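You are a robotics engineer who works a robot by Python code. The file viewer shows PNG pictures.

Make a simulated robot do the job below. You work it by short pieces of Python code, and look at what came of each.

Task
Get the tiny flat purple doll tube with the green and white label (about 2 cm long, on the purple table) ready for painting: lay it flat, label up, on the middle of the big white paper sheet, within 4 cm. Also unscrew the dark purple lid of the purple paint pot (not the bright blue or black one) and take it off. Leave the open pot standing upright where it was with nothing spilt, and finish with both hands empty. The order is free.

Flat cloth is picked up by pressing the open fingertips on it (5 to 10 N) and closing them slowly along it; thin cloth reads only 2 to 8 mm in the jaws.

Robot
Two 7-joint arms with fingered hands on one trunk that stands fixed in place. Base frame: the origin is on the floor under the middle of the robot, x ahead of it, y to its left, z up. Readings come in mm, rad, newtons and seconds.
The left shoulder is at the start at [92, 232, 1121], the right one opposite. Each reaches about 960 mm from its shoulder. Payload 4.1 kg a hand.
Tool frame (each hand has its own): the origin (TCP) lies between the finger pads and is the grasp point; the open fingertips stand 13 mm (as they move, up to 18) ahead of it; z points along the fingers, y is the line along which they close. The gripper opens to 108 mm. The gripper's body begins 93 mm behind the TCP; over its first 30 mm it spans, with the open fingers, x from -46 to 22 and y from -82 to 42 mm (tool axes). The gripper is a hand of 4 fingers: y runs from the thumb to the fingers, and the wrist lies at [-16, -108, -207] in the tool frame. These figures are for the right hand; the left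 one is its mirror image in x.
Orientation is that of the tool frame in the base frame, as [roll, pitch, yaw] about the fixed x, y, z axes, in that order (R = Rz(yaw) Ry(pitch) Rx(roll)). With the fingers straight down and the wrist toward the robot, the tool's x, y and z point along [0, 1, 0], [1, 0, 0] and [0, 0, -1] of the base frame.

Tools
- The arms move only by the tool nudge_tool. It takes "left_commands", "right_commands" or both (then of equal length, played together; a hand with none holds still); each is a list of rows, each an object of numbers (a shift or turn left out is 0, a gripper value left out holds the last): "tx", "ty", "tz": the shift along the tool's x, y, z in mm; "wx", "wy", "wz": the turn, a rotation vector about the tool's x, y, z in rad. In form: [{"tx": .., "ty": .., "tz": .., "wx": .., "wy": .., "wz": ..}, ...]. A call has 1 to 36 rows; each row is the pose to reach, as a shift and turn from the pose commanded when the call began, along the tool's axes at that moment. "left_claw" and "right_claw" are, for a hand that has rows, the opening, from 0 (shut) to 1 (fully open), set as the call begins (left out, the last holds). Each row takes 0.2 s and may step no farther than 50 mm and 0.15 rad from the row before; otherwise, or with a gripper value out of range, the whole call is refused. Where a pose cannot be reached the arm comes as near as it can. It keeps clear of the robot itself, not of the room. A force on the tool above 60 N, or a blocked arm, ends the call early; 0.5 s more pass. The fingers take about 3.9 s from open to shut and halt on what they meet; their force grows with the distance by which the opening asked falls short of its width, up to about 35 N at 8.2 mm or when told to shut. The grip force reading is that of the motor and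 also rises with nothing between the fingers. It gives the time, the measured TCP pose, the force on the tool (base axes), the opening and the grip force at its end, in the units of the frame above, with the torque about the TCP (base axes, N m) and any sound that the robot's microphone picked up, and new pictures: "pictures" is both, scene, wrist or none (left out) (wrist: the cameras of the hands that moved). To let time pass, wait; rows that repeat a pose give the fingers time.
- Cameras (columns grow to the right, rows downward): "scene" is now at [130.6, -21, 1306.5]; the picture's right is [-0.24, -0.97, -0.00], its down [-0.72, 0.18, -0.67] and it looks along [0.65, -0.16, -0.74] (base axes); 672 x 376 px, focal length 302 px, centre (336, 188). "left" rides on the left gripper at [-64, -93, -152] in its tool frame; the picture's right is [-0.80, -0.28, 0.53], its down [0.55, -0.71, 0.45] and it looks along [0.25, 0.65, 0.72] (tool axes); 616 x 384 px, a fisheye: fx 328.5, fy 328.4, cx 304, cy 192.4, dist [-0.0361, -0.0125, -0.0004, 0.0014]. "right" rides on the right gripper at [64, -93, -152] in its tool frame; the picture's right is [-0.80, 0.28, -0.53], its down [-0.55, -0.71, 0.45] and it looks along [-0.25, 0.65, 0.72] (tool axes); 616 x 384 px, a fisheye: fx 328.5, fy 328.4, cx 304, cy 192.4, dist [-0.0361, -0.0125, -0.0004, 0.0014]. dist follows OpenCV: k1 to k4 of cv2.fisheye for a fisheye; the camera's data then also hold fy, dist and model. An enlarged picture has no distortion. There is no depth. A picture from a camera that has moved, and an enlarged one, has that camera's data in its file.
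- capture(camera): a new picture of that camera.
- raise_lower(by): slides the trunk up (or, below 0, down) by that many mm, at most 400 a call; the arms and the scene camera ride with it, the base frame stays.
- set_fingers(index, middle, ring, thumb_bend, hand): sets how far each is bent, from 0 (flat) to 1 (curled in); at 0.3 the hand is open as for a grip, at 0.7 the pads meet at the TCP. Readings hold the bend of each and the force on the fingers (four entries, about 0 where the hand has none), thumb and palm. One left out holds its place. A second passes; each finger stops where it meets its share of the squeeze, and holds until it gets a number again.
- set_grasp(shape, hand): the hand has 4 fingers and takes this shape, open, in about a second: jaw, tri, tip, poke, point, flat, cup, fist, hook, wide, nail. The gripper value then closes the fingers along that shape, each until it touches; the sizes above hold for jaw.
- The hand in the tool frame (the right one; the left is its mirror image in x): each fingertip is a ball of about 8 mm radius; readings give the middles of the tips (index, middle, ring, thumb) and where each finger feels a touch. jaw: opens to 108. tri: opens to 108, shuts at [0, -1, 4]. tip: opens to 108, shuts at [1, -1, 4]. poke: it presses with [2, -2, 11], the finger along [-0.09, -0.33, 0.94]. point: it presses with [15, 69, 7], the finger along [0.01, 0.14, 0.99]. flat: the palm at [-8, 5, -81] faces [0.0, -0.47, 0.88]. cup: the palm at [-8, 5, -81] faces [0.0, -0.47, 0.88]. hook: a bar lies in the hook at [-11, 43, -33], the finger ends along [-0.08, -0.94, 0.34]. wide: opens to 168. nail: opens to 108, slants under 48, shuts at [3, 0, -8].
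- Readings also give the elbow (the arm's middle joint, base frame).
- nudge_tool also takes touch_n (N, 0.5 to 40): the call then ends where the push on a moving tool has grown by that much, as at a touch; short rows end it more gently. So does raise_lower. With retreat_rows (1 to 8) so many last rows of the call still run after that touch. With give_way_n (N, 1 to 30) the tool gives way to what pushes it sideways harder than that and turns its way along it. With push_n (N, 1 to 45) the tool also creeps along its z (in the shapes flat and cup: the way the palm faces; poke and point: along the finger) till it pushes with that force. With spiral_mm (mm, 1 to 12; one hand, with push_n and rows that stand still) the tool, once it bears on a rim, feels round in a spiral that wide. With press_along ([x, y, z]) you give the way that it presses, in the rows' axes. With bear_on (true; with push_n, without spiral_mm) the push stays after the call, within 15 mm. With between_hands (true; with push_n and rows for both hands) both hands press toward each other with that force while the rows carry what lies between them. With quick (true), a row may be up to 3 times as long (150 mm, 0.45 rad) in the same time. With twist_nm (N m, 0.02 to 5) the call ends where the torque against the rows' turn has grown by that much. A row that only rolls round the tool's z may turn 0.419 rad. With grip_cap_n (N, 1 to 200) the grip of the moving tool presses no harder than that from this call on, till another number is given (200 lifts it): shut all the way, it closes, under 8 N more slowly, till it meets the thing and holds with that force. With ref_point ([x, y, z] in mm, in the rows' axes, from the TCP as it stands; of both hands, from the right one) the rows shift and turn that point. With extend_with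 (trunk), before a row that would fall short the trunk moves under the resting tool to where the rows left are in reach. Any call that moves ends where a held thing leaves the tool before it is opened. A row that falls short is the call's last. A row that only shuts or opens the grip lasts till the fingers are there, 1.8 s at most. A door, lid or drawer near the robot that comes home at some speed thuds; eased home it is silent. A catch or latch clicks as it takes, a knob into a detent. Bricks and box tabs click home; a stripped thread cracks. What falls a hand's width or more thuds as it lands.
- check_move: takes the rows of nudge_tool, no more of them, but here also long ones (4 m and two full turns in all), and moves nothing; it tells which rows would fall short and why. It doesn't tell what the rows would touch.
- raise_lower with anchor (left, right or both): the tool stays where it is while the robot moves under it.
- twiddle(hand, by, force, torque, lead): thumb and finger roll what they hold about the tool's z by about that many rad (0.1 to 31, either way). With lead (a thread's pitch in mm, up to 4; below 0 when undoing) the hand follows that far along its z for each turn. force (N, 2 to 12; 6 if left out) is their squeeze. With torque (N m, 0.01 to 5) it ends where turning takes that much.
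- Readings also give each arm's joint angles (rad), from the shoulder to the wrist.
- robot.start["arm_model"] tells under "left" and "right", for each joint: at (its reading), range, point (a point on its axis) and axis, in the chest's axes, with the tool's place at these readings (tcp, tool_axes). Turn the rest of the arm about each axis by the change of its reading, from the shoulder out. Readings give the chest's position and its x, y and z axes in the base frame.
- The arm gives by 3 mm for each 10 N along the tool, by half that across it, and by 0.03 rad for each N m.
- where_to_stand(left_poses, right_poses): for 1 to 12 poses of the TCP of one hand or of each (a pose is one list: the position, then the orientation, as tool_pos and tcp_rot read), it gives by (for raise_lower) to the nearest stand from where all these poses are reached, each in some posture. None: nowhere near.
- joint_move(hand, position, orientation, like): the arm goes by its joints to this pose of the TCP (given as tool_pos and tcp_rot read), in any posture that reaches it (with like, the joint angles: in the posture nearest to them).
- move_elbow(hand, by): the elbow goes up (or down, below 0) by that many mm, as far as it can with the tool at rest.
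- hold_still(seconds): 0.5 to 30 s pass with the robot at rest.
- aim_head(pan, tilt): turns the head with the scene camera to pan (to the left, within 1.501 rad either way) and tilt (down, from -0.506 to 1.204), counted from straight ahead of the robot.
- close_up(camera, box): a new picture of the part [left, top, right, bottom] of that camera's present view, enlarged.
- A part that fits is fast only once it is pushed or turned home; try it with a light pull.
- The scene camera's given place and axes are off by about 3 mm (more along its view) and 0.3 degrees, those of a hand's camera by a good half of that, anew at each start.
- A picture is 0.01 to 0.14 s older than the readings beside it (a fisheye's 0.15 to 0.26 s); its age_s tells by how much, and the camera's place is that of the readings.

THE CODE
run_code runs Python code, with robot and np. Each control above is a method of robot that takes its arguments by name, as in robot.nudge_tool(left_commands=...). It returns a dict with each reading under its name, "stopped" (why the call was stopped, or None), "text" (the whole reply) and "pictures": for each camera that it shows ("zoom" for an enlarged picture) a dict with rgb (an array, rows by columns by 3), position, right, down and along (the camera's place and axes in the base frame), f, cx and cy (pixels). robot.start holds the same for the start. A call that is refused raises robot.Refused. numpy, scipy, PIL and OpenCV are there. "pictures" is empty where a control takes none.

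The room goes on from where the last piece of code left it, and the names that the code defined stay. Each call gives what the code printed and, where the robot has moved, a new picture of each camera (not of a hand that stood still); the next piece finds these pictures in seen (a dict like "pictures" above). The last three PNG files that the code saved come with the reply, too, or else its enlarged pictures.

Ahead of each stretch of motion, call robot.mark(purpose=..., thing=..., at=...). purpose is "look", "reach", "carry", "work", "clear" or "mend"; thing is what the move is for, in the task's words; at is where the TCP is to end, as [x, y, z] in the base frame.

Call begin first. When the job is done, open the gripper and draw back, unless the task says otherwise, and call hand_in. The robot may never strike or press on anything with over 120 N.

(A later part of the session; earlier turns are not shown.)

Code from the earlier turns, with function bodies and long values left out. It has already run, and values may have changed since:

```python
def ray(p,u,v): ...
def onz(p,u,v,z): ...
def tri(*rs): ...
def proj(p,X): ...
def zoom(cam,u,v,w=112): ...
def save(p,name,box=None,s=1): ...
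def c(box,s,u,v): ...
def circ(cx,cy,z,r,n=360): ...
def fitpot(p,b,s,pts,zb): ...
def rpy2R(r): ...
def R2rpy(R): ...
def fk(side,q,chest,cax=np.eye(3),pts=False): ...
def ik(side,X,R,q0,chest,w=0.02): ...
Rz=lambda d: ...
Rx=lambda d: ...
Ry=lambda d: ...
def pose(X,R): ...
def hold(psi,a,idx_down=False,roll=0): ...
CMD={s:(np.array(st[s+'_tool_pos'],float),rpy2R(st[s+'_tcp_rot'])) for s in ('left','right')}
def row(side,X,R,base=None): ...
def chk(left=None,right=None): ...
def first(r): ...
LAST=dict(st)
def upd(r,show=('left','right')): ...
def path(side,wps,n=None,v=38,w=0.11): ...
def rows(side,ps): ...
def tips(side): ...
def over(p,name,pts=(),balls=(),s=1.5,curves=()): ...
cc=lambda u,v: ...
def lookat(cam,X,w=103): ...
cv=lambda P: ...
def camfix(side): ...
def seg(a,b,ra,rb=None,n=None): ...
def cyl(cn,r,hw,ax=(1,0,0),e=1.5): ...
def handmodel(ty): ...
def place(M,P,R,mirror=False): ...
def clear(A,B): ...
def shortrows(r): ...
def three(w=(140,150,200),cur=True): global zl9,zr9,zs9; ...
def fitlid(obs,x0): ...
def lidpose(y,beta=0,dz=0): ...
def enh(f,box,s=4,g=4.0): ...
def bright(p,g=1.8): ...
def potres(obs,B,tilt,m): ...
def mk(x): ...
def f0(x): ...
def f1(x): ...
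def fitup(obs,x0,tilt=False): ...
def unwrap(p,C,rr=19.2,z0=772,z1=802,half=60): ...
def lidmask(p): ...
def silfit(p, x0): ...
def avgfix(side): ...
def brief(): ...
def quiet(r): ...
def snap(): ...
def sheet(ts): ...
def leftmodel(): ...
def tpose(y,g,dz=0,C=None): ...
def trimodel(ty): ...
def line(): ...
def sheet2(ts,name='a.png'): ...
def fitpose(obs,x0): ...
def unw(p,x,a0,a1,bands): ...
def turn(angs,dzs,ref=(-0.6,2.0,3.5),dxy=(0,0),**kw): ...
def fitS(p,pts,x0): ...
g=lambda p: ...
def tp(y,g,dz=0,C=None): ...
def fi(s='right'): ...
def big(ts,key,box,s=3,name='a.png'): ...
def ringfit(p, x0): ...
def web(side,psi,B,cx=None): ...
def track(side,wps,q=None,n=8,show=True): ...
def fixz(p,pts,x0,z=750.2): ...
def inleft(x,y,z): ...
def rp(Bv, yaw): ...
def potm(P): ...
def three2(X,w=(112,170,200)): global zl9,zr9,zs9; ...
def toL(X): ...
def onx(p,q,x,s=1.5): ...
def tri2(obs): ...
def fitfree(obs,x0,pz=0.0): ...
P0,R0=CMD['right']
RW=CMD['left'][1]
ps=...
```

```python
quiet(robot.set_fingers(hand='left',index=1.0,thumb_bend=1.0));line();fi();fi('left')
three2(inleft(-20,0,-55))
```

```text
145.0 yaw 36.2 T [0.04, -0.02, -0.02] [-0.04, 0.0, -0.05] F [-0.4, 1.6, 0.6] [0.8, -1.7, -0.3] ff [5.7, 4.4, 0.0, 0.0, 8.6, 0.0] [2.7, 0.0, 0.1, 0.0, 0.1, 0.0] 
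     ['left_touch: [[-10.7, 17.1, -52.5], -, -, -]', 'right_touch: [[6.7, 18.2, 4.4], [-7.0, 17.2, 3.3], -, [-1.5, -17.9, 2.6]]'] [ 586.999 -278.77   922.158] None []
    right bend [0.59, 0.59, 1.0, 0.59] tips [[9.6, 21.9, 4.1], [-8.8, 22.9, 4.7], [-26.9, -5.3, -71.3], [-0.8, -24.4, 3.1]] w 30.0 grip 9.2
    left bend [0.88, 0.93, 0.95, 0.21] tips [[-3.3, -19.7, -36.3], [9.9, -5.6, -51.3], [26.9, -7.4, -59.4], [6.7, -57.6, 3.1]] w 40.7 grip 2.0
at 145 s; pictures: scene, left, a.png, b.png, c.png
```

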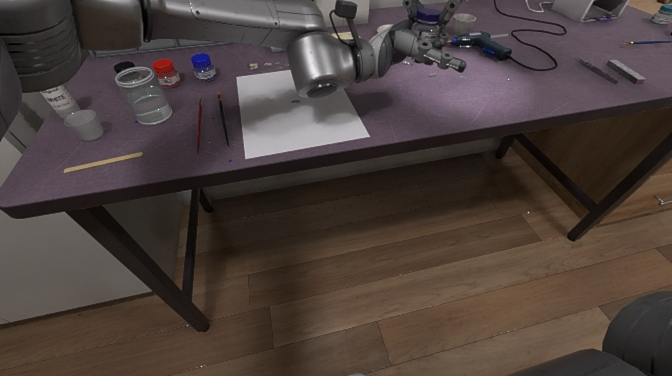

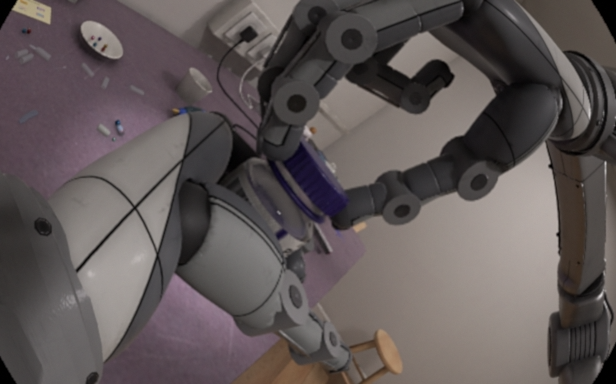

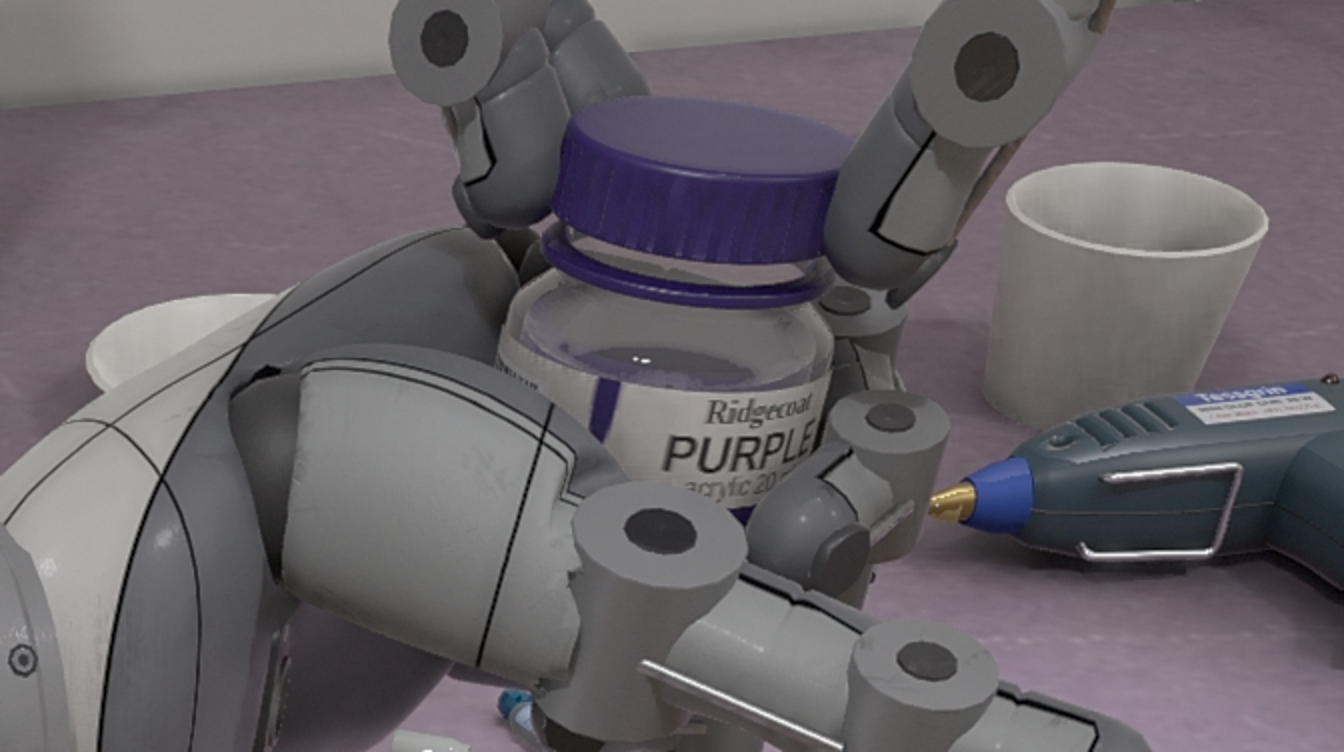

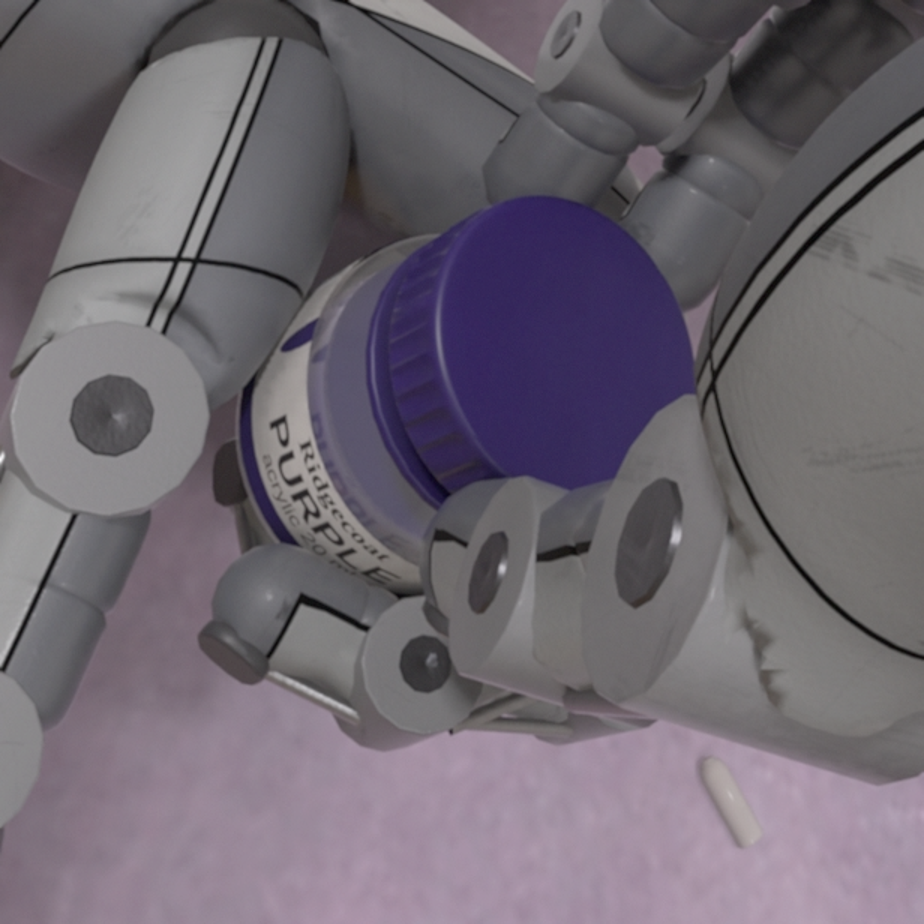

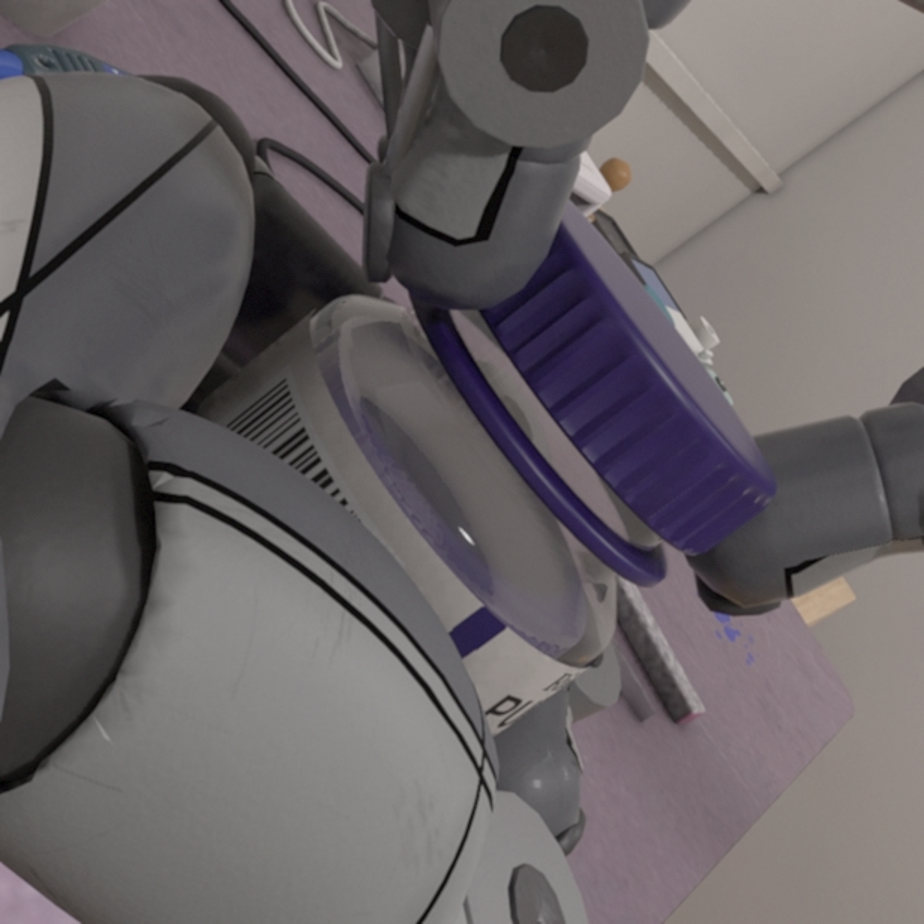

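```python
quiet(robot.hold_still(seconds=1.0));line();fi('left')
if LAST['left_finger forces'][4]<3:
    quiet(robot.set_fingers(hand='left',index=1.0,thumb_bend=0.7));line();fi();fi('left')
three2(inleft(-20,0,-55))
```

```text
146.0 yaw 36.2 T [0.06, -0.01, -0.01] [-0.05, 0.03, -0.05] F [-0.8, 1.0, -0.1] [1.1, -0.8, -0.4] ff [5.8, 4.2, 0.0, 0.0, 8.5, 0.0] [2.8, 0.0, 0.1, 0.0, 0.1, 0.0] 
     ['left_touch: [[-11.1, 16.2, -53.3], -, -, -]', 'right_touch: [[6.8, 18.1, 4.4], [-7.3, 17.1, 1.8], -, [-1.1, -18.0, 1.4]]'] [ 586.999 -278.82   922.108] None []
    left bend [0.88, 0.93, 0.95, 0.21] tips [[-3.3, -19.7, -36.3], [9.9, -5.6, -51.3], [26.9, -7.4, -59.4], [6.7, -57.6, 3.1]] w 40.7 grip 1.5
147.3 yaw 36.2 T [0.03, -0.05, -0.08] [-0.06, -0.05, 0.17] F [3.1, 0.0, 0.3] [-3.0, -0.4, -0.4] ff [5.4, 5.4, 0.0, 0.0, 7.9, 0.0] [9.9, 0.0, 0.0, 0.1, 10.2, 0.1] 
     ['left_touch: [[-10.4, 21.0, -56.0], -, -, [-3.7, -20.0, -59.7]]', 'right_touch: [[7.2, 18.6, 4.2], [-7.2, 17.1, 4.7], -, [-0.1, -18.0, 2.4]]'] [ 587.801 -279.204  922.669] None []
    right bend [0.59, 0.59, 1.0, 0.59] tips [[9.6, 21.9, 4.1], [-8.8, 22.9, 4.7], [-26.9, -5.3, -71.3], [-0.8, -24.4, 3.1]] w 29.4 grip 8.9
    left bend [0.88, 0.93, 0.95, 0.24] tips [[-4.8, -14.2, -37.3], [9.9, -5.6, -51.3], [26.9, -7.4, -59.4], [0.6, -22.8, 5.9]] w 28.8 grip 9.5
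at 147 s; pictures: scene, left, a.png, b.png, c.png
```

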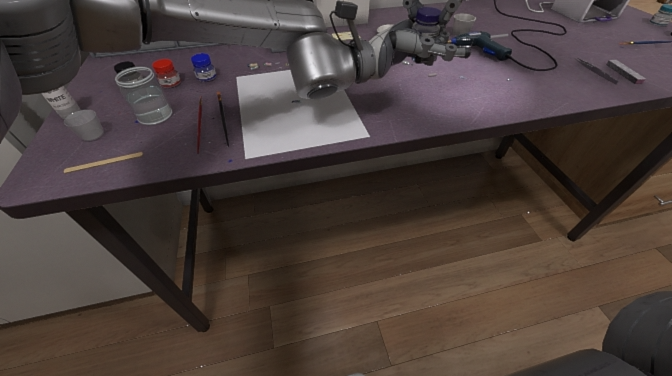

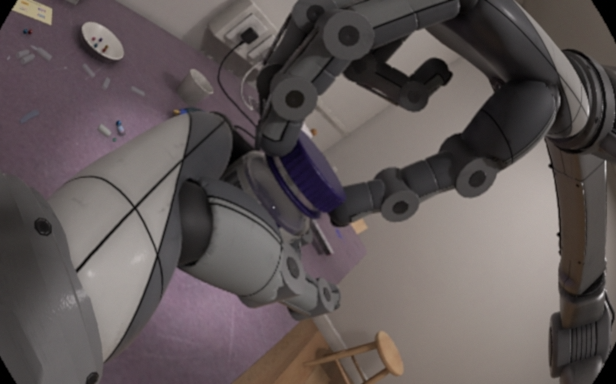

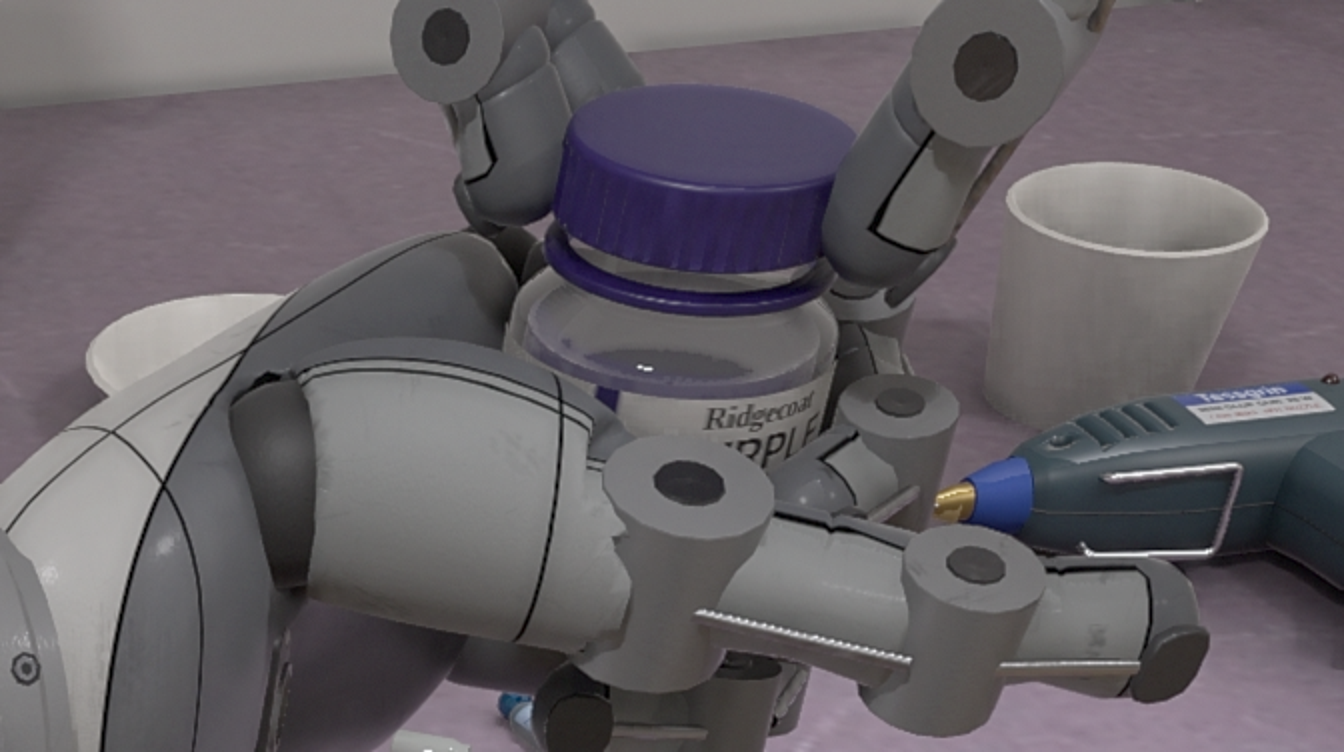

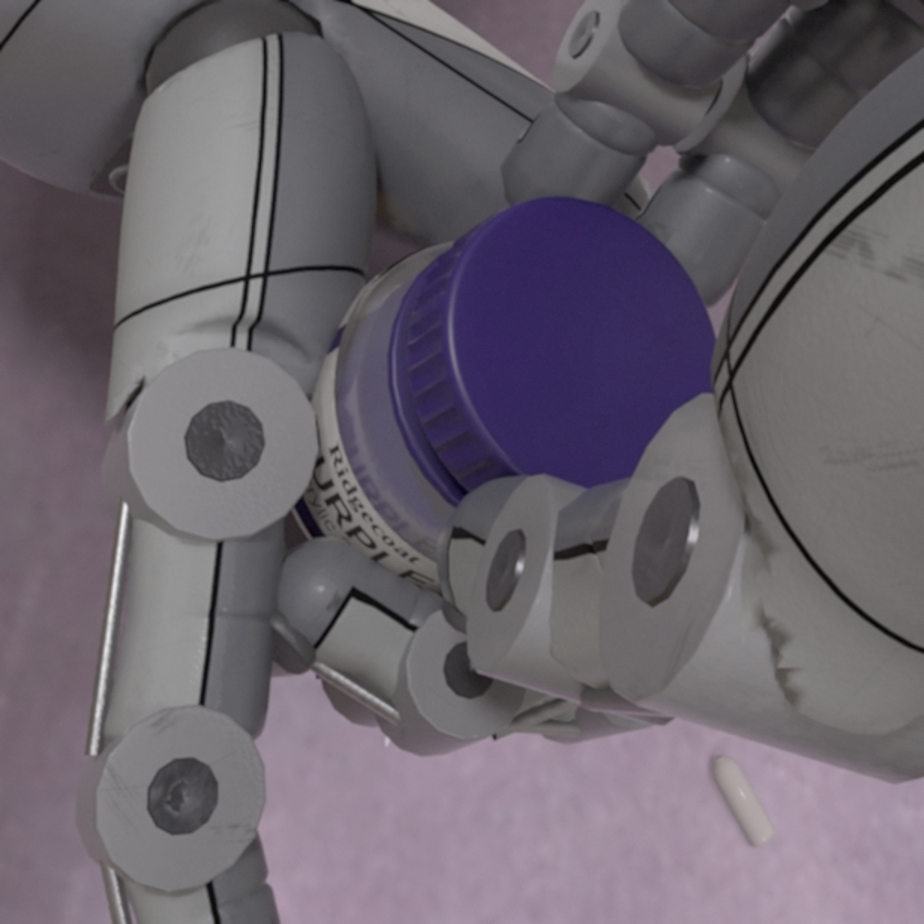

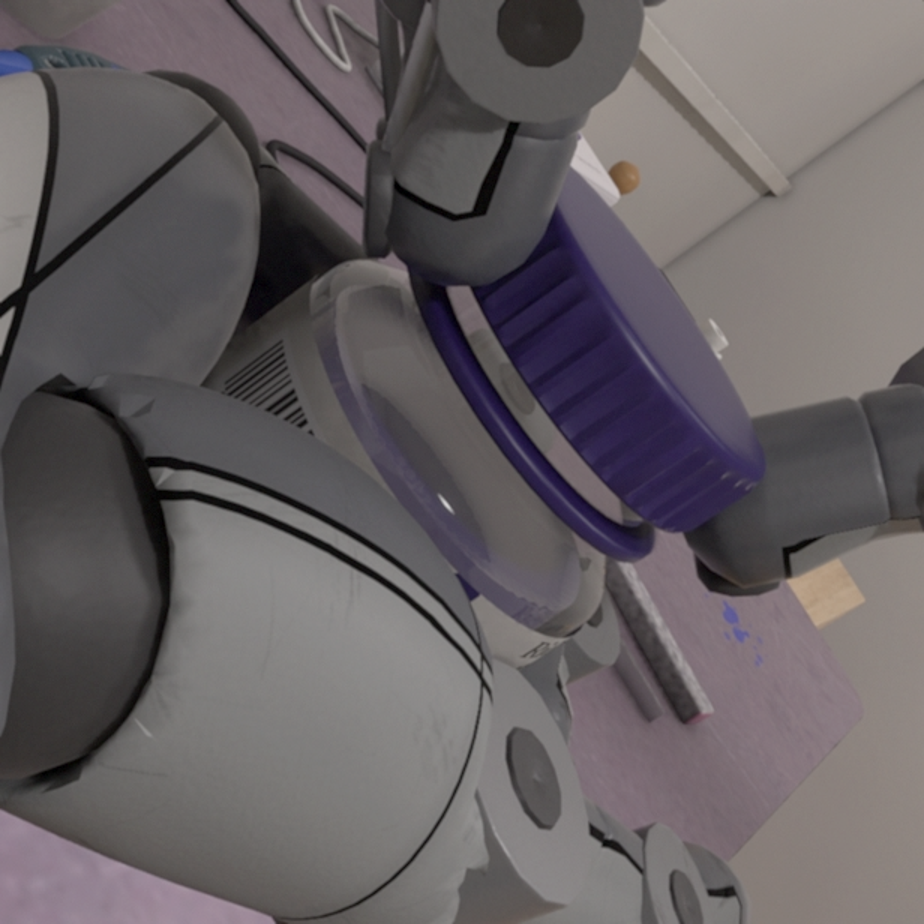

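```python
quiet(robot.nudge_tool(left_commands=[dict()]*3,grip_cap_n=200));line();fi();fi('left')
if LAST['left_finger forces'][4]<20:
    quiet(robot.set_fingers(hand='left',index=1.0,thumb_bend=0.75));line();fi();fi('left')
three2(inleft(-20,0,-55))
```

```text
148.4 yaw 36.2 T [0.03, -0.06, -0.08] [-0.06, -0.07, 0.19] F [3.0, 0.9, 0.5] [-3.5, -0.2, -0.5] ff [5.4, 5.3, 0.1, 0.0, 7.9, 0.0] [10.5, 0.0, 0.0, 0.0, 10.8, 0.1] 
     ['left_touch: [[-11.6, 20.7, -55.4], -, -, [-2.9, -18.6, -58.2]]', 'right_touch: [[7.2, 17.9, 3.9], [-7.4, 17.2, 3.9], -, [-1.4, -17.8, 1.8]]'] [ 587.801 -279.204  922.569] None []
    right bend [0.59, 0.59, 1.0, 0.59] tips [[9.6, 21.9, 4.1], [-8.8, 22.9, 4.7], [-26.9, -5.3, -71.3], [-0.8, -24.4, 3.1]] w 29.4 grip 8.4
    left bend [0.88, 0.93, 0.95, 0.23] tips [[-4.8, -14.2, -37.3], [9.9, -5.6, -51.3], [26.9, -7.4, -59.4], [1.5, -24.0, 6.1]] w 30.4 grip 10.9
149.7 yaw 36.2 T [0.07, -0.08, -0.03] [0.0, 0.04, 0.04] F [2.0, 2.9, 0.4] [-1.5, -2.8, 0.5] ff [6.2, 5.1, 0.1, 0.0, 7.6, 0.0] [12.1, 0.0, 0.1, 0.1, 1.5, 0.0] 
     ['left_touch: [[-3.9, -12.0, -44.4], -, -, [-8.1, -20.7, -68.6]]', 'right_touch: [[6.4, 18.0, 3.5], [-6.5, 17.6, 3.4], -, [-0.5, -18.2, 3.2]]'] [ 587.428 -277.853  922.631] None []
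    right bend [0.59, 0.59, 1.0, 0.59] tips [[10.3, 22.6, 4.1], [-8.8, 22.9, 4.7], [-26.9, -5.3, -71.3], [-0.8, -24.4, 3.1]] w 29.4 grip 9.0
    left bend [0.9, 0.93, 0.95, 0.16] tips [[-3.5, -17.6, -42.2], [9.9, -5.6, -51.3], [26.9, -7.4, -59.4], [3.8, -40.9, 5.0]] w 38.6 grip 6.9
at 150 s; pictures: scene, left, a.png, b.png, c.png
```

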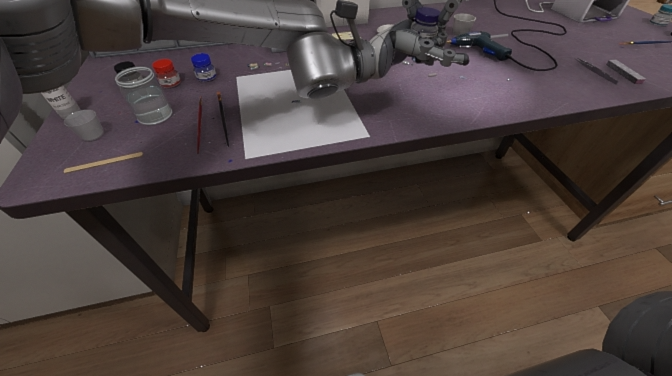

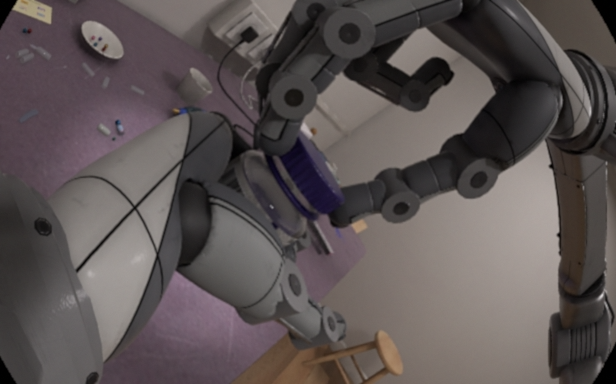

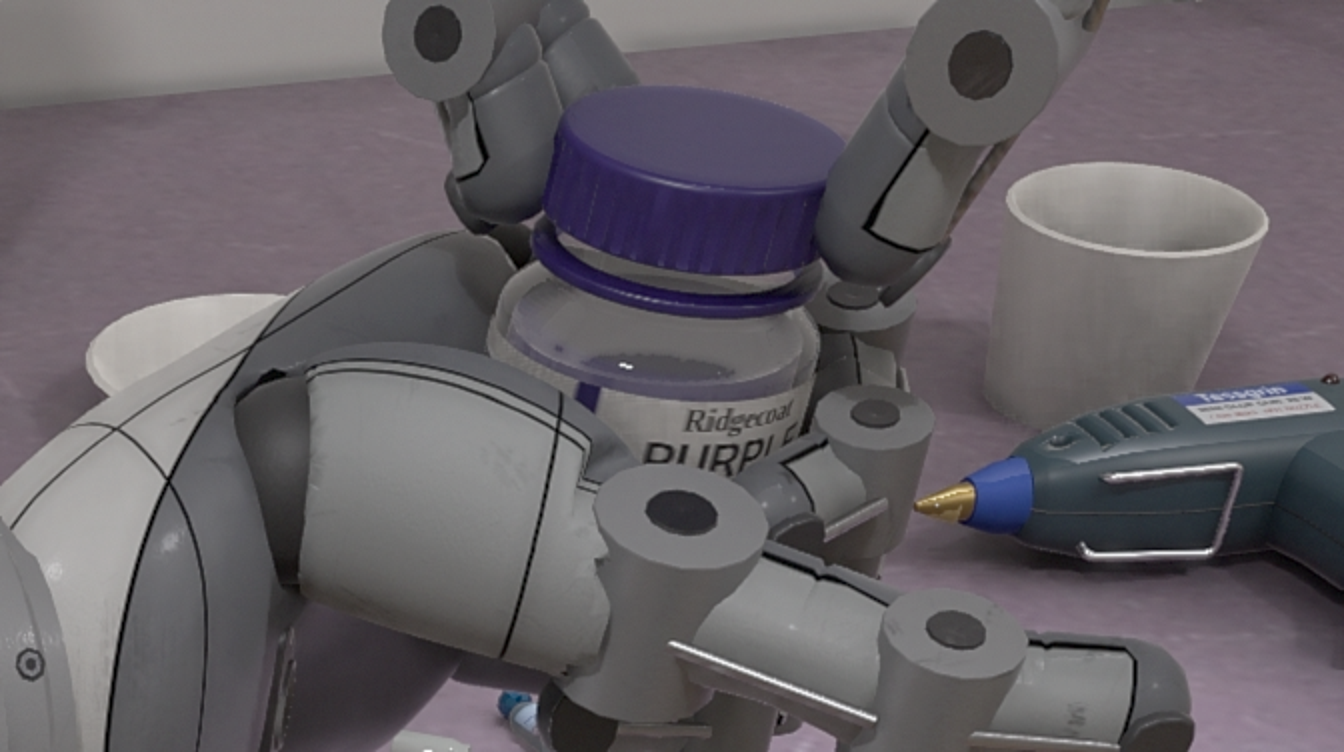

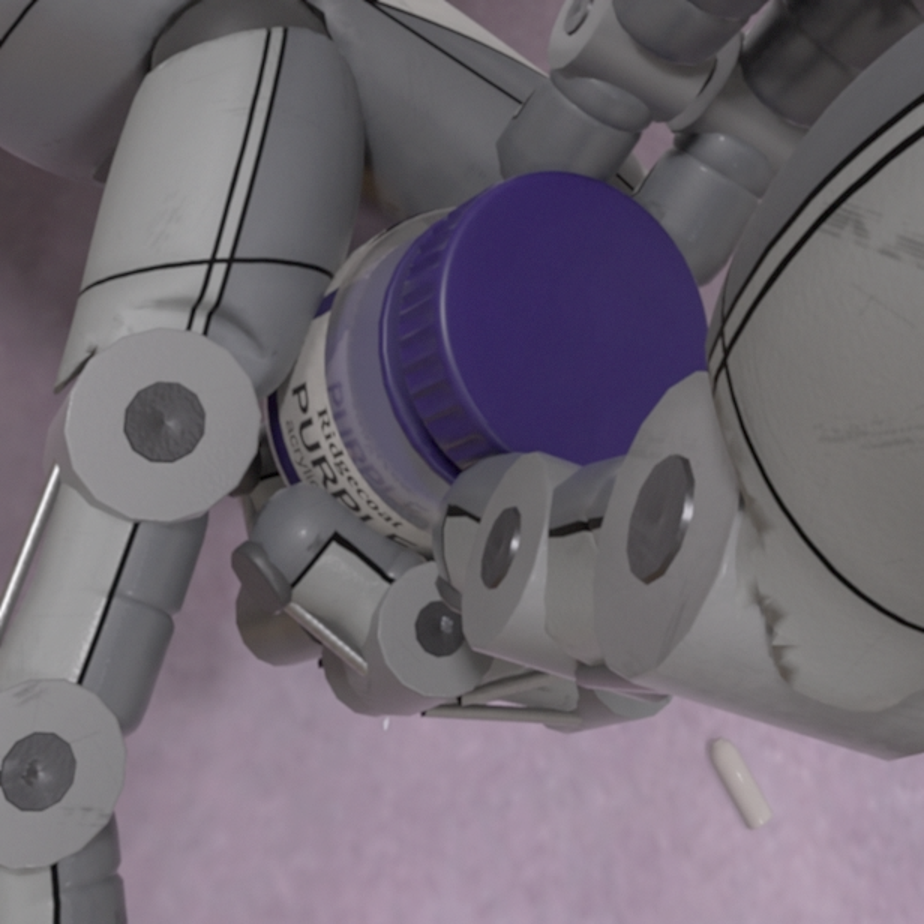

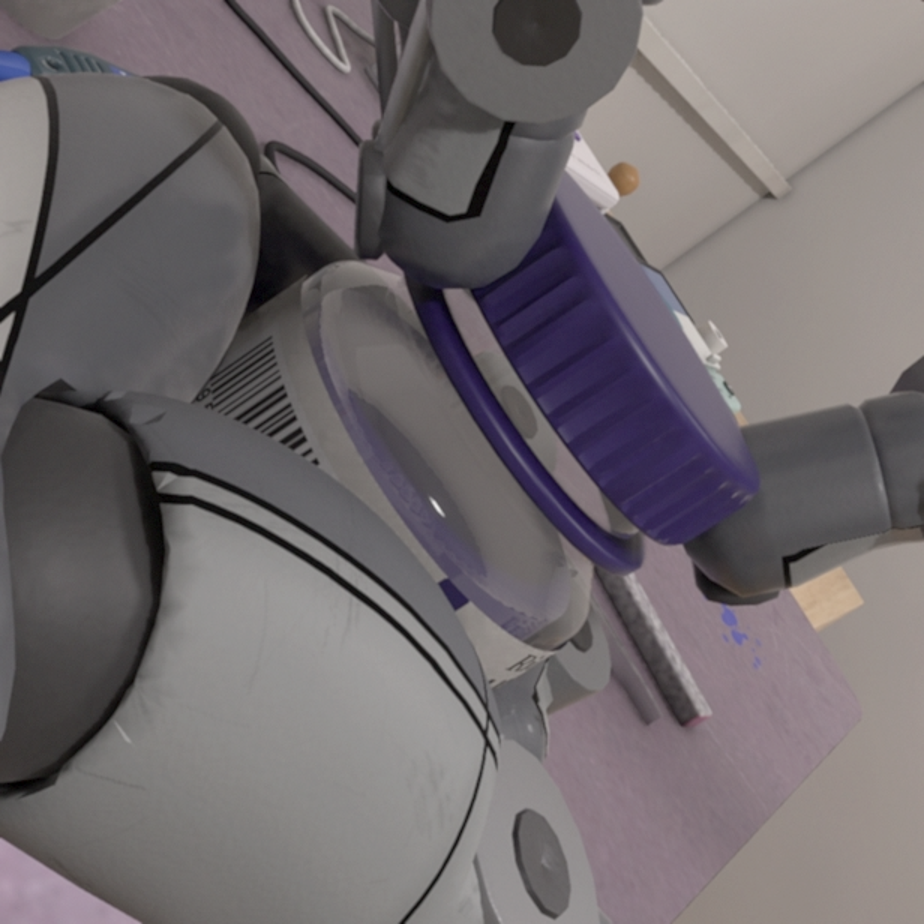

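```python
P0,R0=CMD['right'];RW=CMD['left'][1]
quiet(robot.nudge_tool(right_commands=rows('right',[(P0+RW@np.array([0,-0.5,-2]),R0),(P0+RW@np.array([0.3,-1,-3.8]),R0)])));line();fi('left')
quiet(robot.set_grasp(shape='fist',hand='left'));line();fi();fi('left');print(toL(camfix('right')))
three2(inleft(-20,0,-55))
```

```text
150.6 yaw 36.1 T [0.07, -0.06, -0.06] [-0.04, 0.02, 0.13] F [1.6, 0.9, -0.8] [-2.0, -0.2, -0.6] ff [4.9, 4.9, 0.0, 0.0, 7.9, 0.1] [8.6, 0.1, 0.0, 0.0, 2.8, 0.1] 
     ['left_touch: [[-3.9, -12.8, -46.8], -, -, [-8.7, -20.8, -69.5]]', 'right_touch: [[7.7, 18.5, 4.6], [-7.2, 16.7, 3.5], -, [0.1, -17.9, 2.7]]'] [ 588.663 -274.766  922.466] None []
    left bend [0.91, 0.93, 0.95, 0.16] tips [[-3.5, -17.5, -42.7], [9.9, -5.6, -51.3], [26.9, -7.4, -59.4], [3.8, -40.9, 5.0]] w 38.7 grip 5.4
152.2 yaw 36.1 T [0.09, -0.07, -0.07] [-0.01, 0.04, 0.07] F [1.3, 3.5, -0.2] [-1.3, -3.8, -1.8] ff [4.6, 7.6, 0.1, 0.0, 8.3, 0.0] [41.9, 0.0, 0.0, 0.0, 3.1, 30.8] 
     ['left_touch: [[-6.9, -3.1, -43.8], -, -, [-9.4, -16.2, -68.2]]', 'right_touch: [[5.9, 16.2, 3.4], [-7.8, 19.3, 5.2], -, [-1.8, -17.3, 3.4]]'] [ 588.224 -274.194  922.452] None []
    right bend [0.6, 0.57, 1.0, 0.59] tips [[9.5, 21.4, 4.4], [-9.1, 24.6, 4.6], [-26.9, -5.3, -71.3], [-1.6, -23.1, 3.4]] w 29.6 grip 9.2
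    left bend [0.88, 0.99, 0.96, 0.77] tips [[-7.2, -3.0, -41.9], [10.3, -7.7, -60.6], [27.7, -11.0, -61.9], [-5.8, 11.3, -12.2]] w 0.0 grip 0.0
[-41.397  -0.364 -64.569]
at 152 s; pictures: scene, right, left, a.png, b.png, c.png
```

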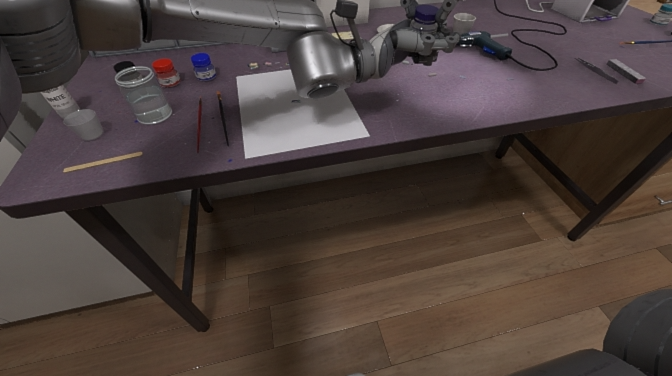

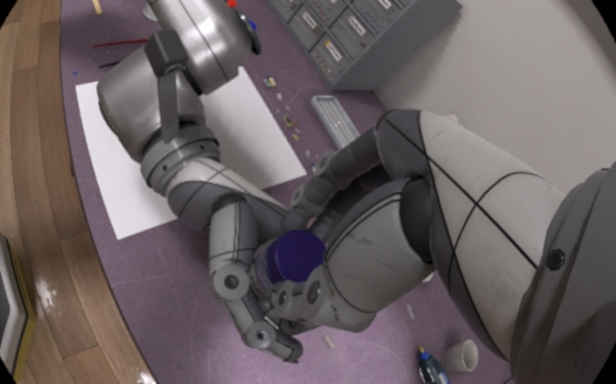

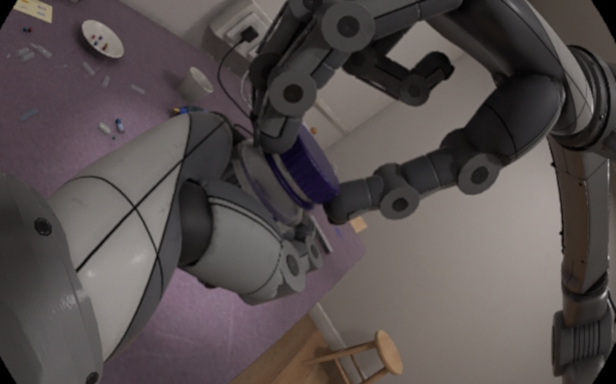

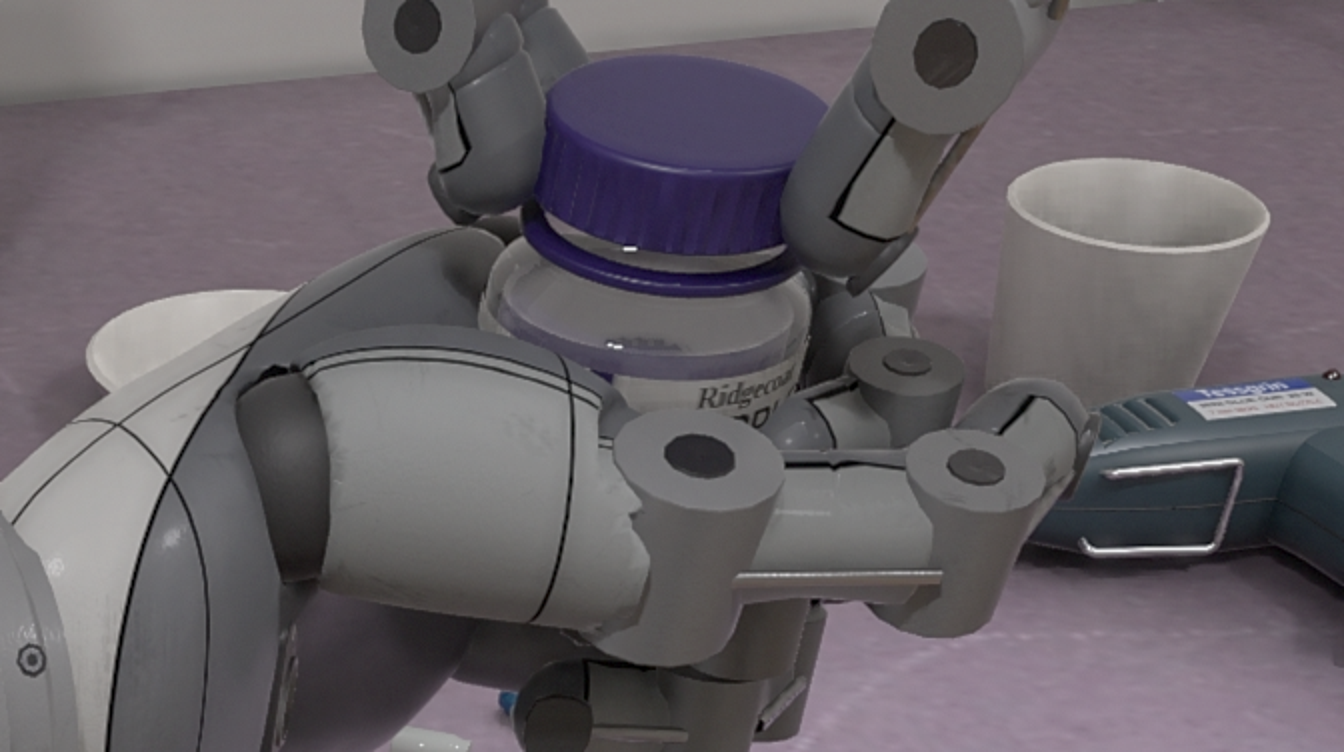

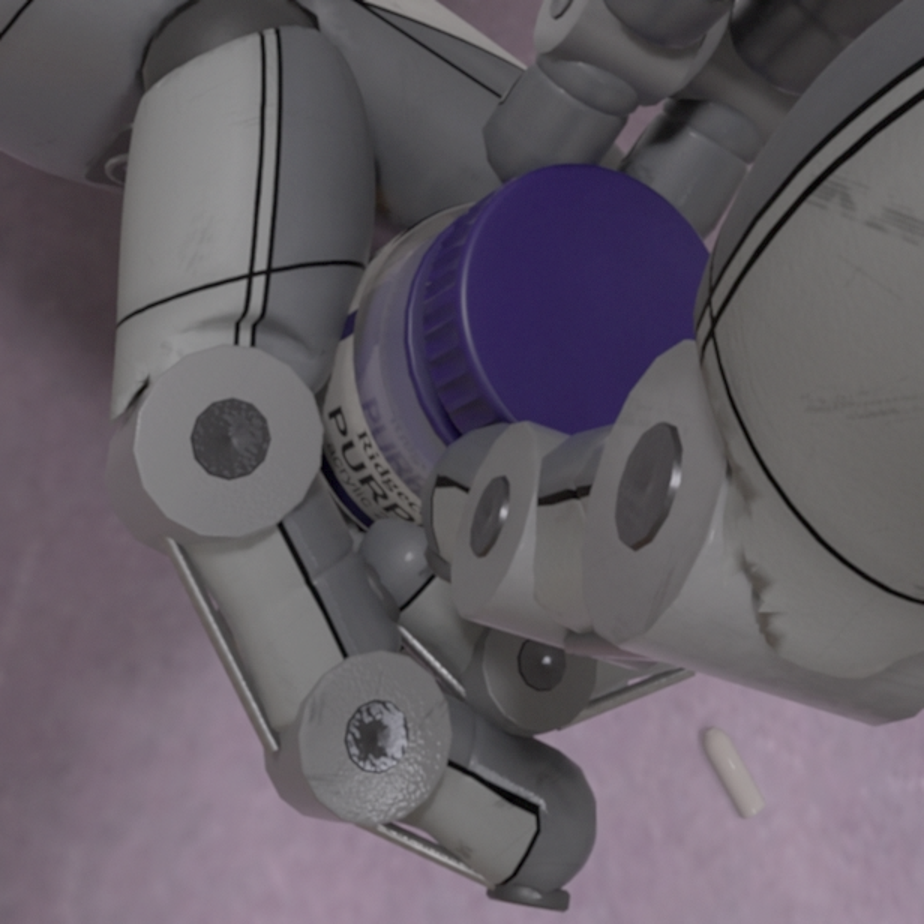

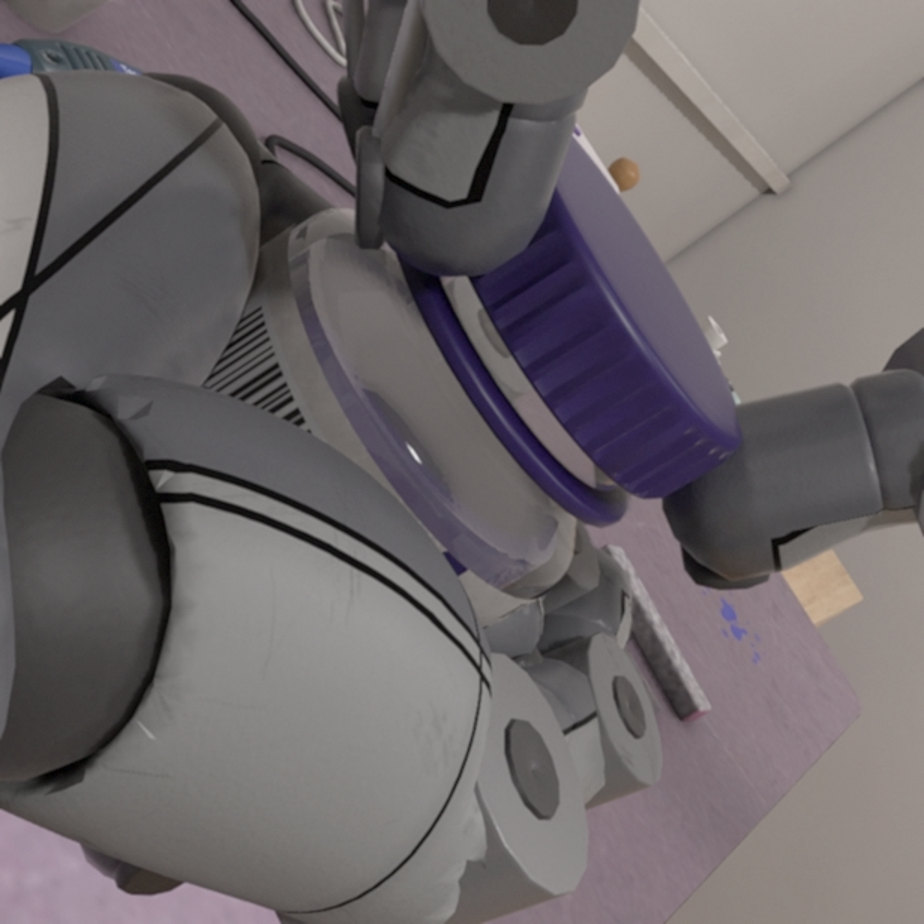

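```python
robot.mark(purpose='reach',thing='dark purple lid of the purple paint pot',at=[float(v) for v in CMD['right'][0]])
quiet(robot.nudge_tool(right_commands=[dict()],right_claw=46/108,grip_cap_n=200));line();fi();fi('left')
three2(inleft(-25,0,-62),w=(112,120,160))
```

```text
153.8 yaw 36.2 T [0.01, -0.01, 0.01] [-0.05, -0.03, -0.02] F [-0.3, -0.1, -0.8] [-0.5, 1.2, -0.3] ff [0.0, 0.1, 0.0, 0.1, 0.0, 0.0] [73.8, 0.0, 0.1, 0.1, 13.3, 49.5] 
     ['left_touch: [[-5.0, -8.8, -45.6], -, -, [-10.1, -17.0, -72.6]]'] [ 587.705 -275.827  921.732] None []
    right bend [0.53, 0.52, 0.95, 0.54] tips [[8.6, 29.5, 4.6], [-9.2, 31.1, 3.2], [-27.3, -6.9, -61.0], [-2.2, -30.7, 2.9]] w 45.5 grip 0.1
    left bend [0.9, 1.0, 1.0, 0.84] tips [[-5.8, -8.6, -45.2], [10.9, -7.7, -61.2], [26.7, -9.8, -68.1], [-6.4, 10.2, -15.4]] w 0.0 grip 0.1
at 154 s; pictures: scene, right, a.png, b.png, c.png
```

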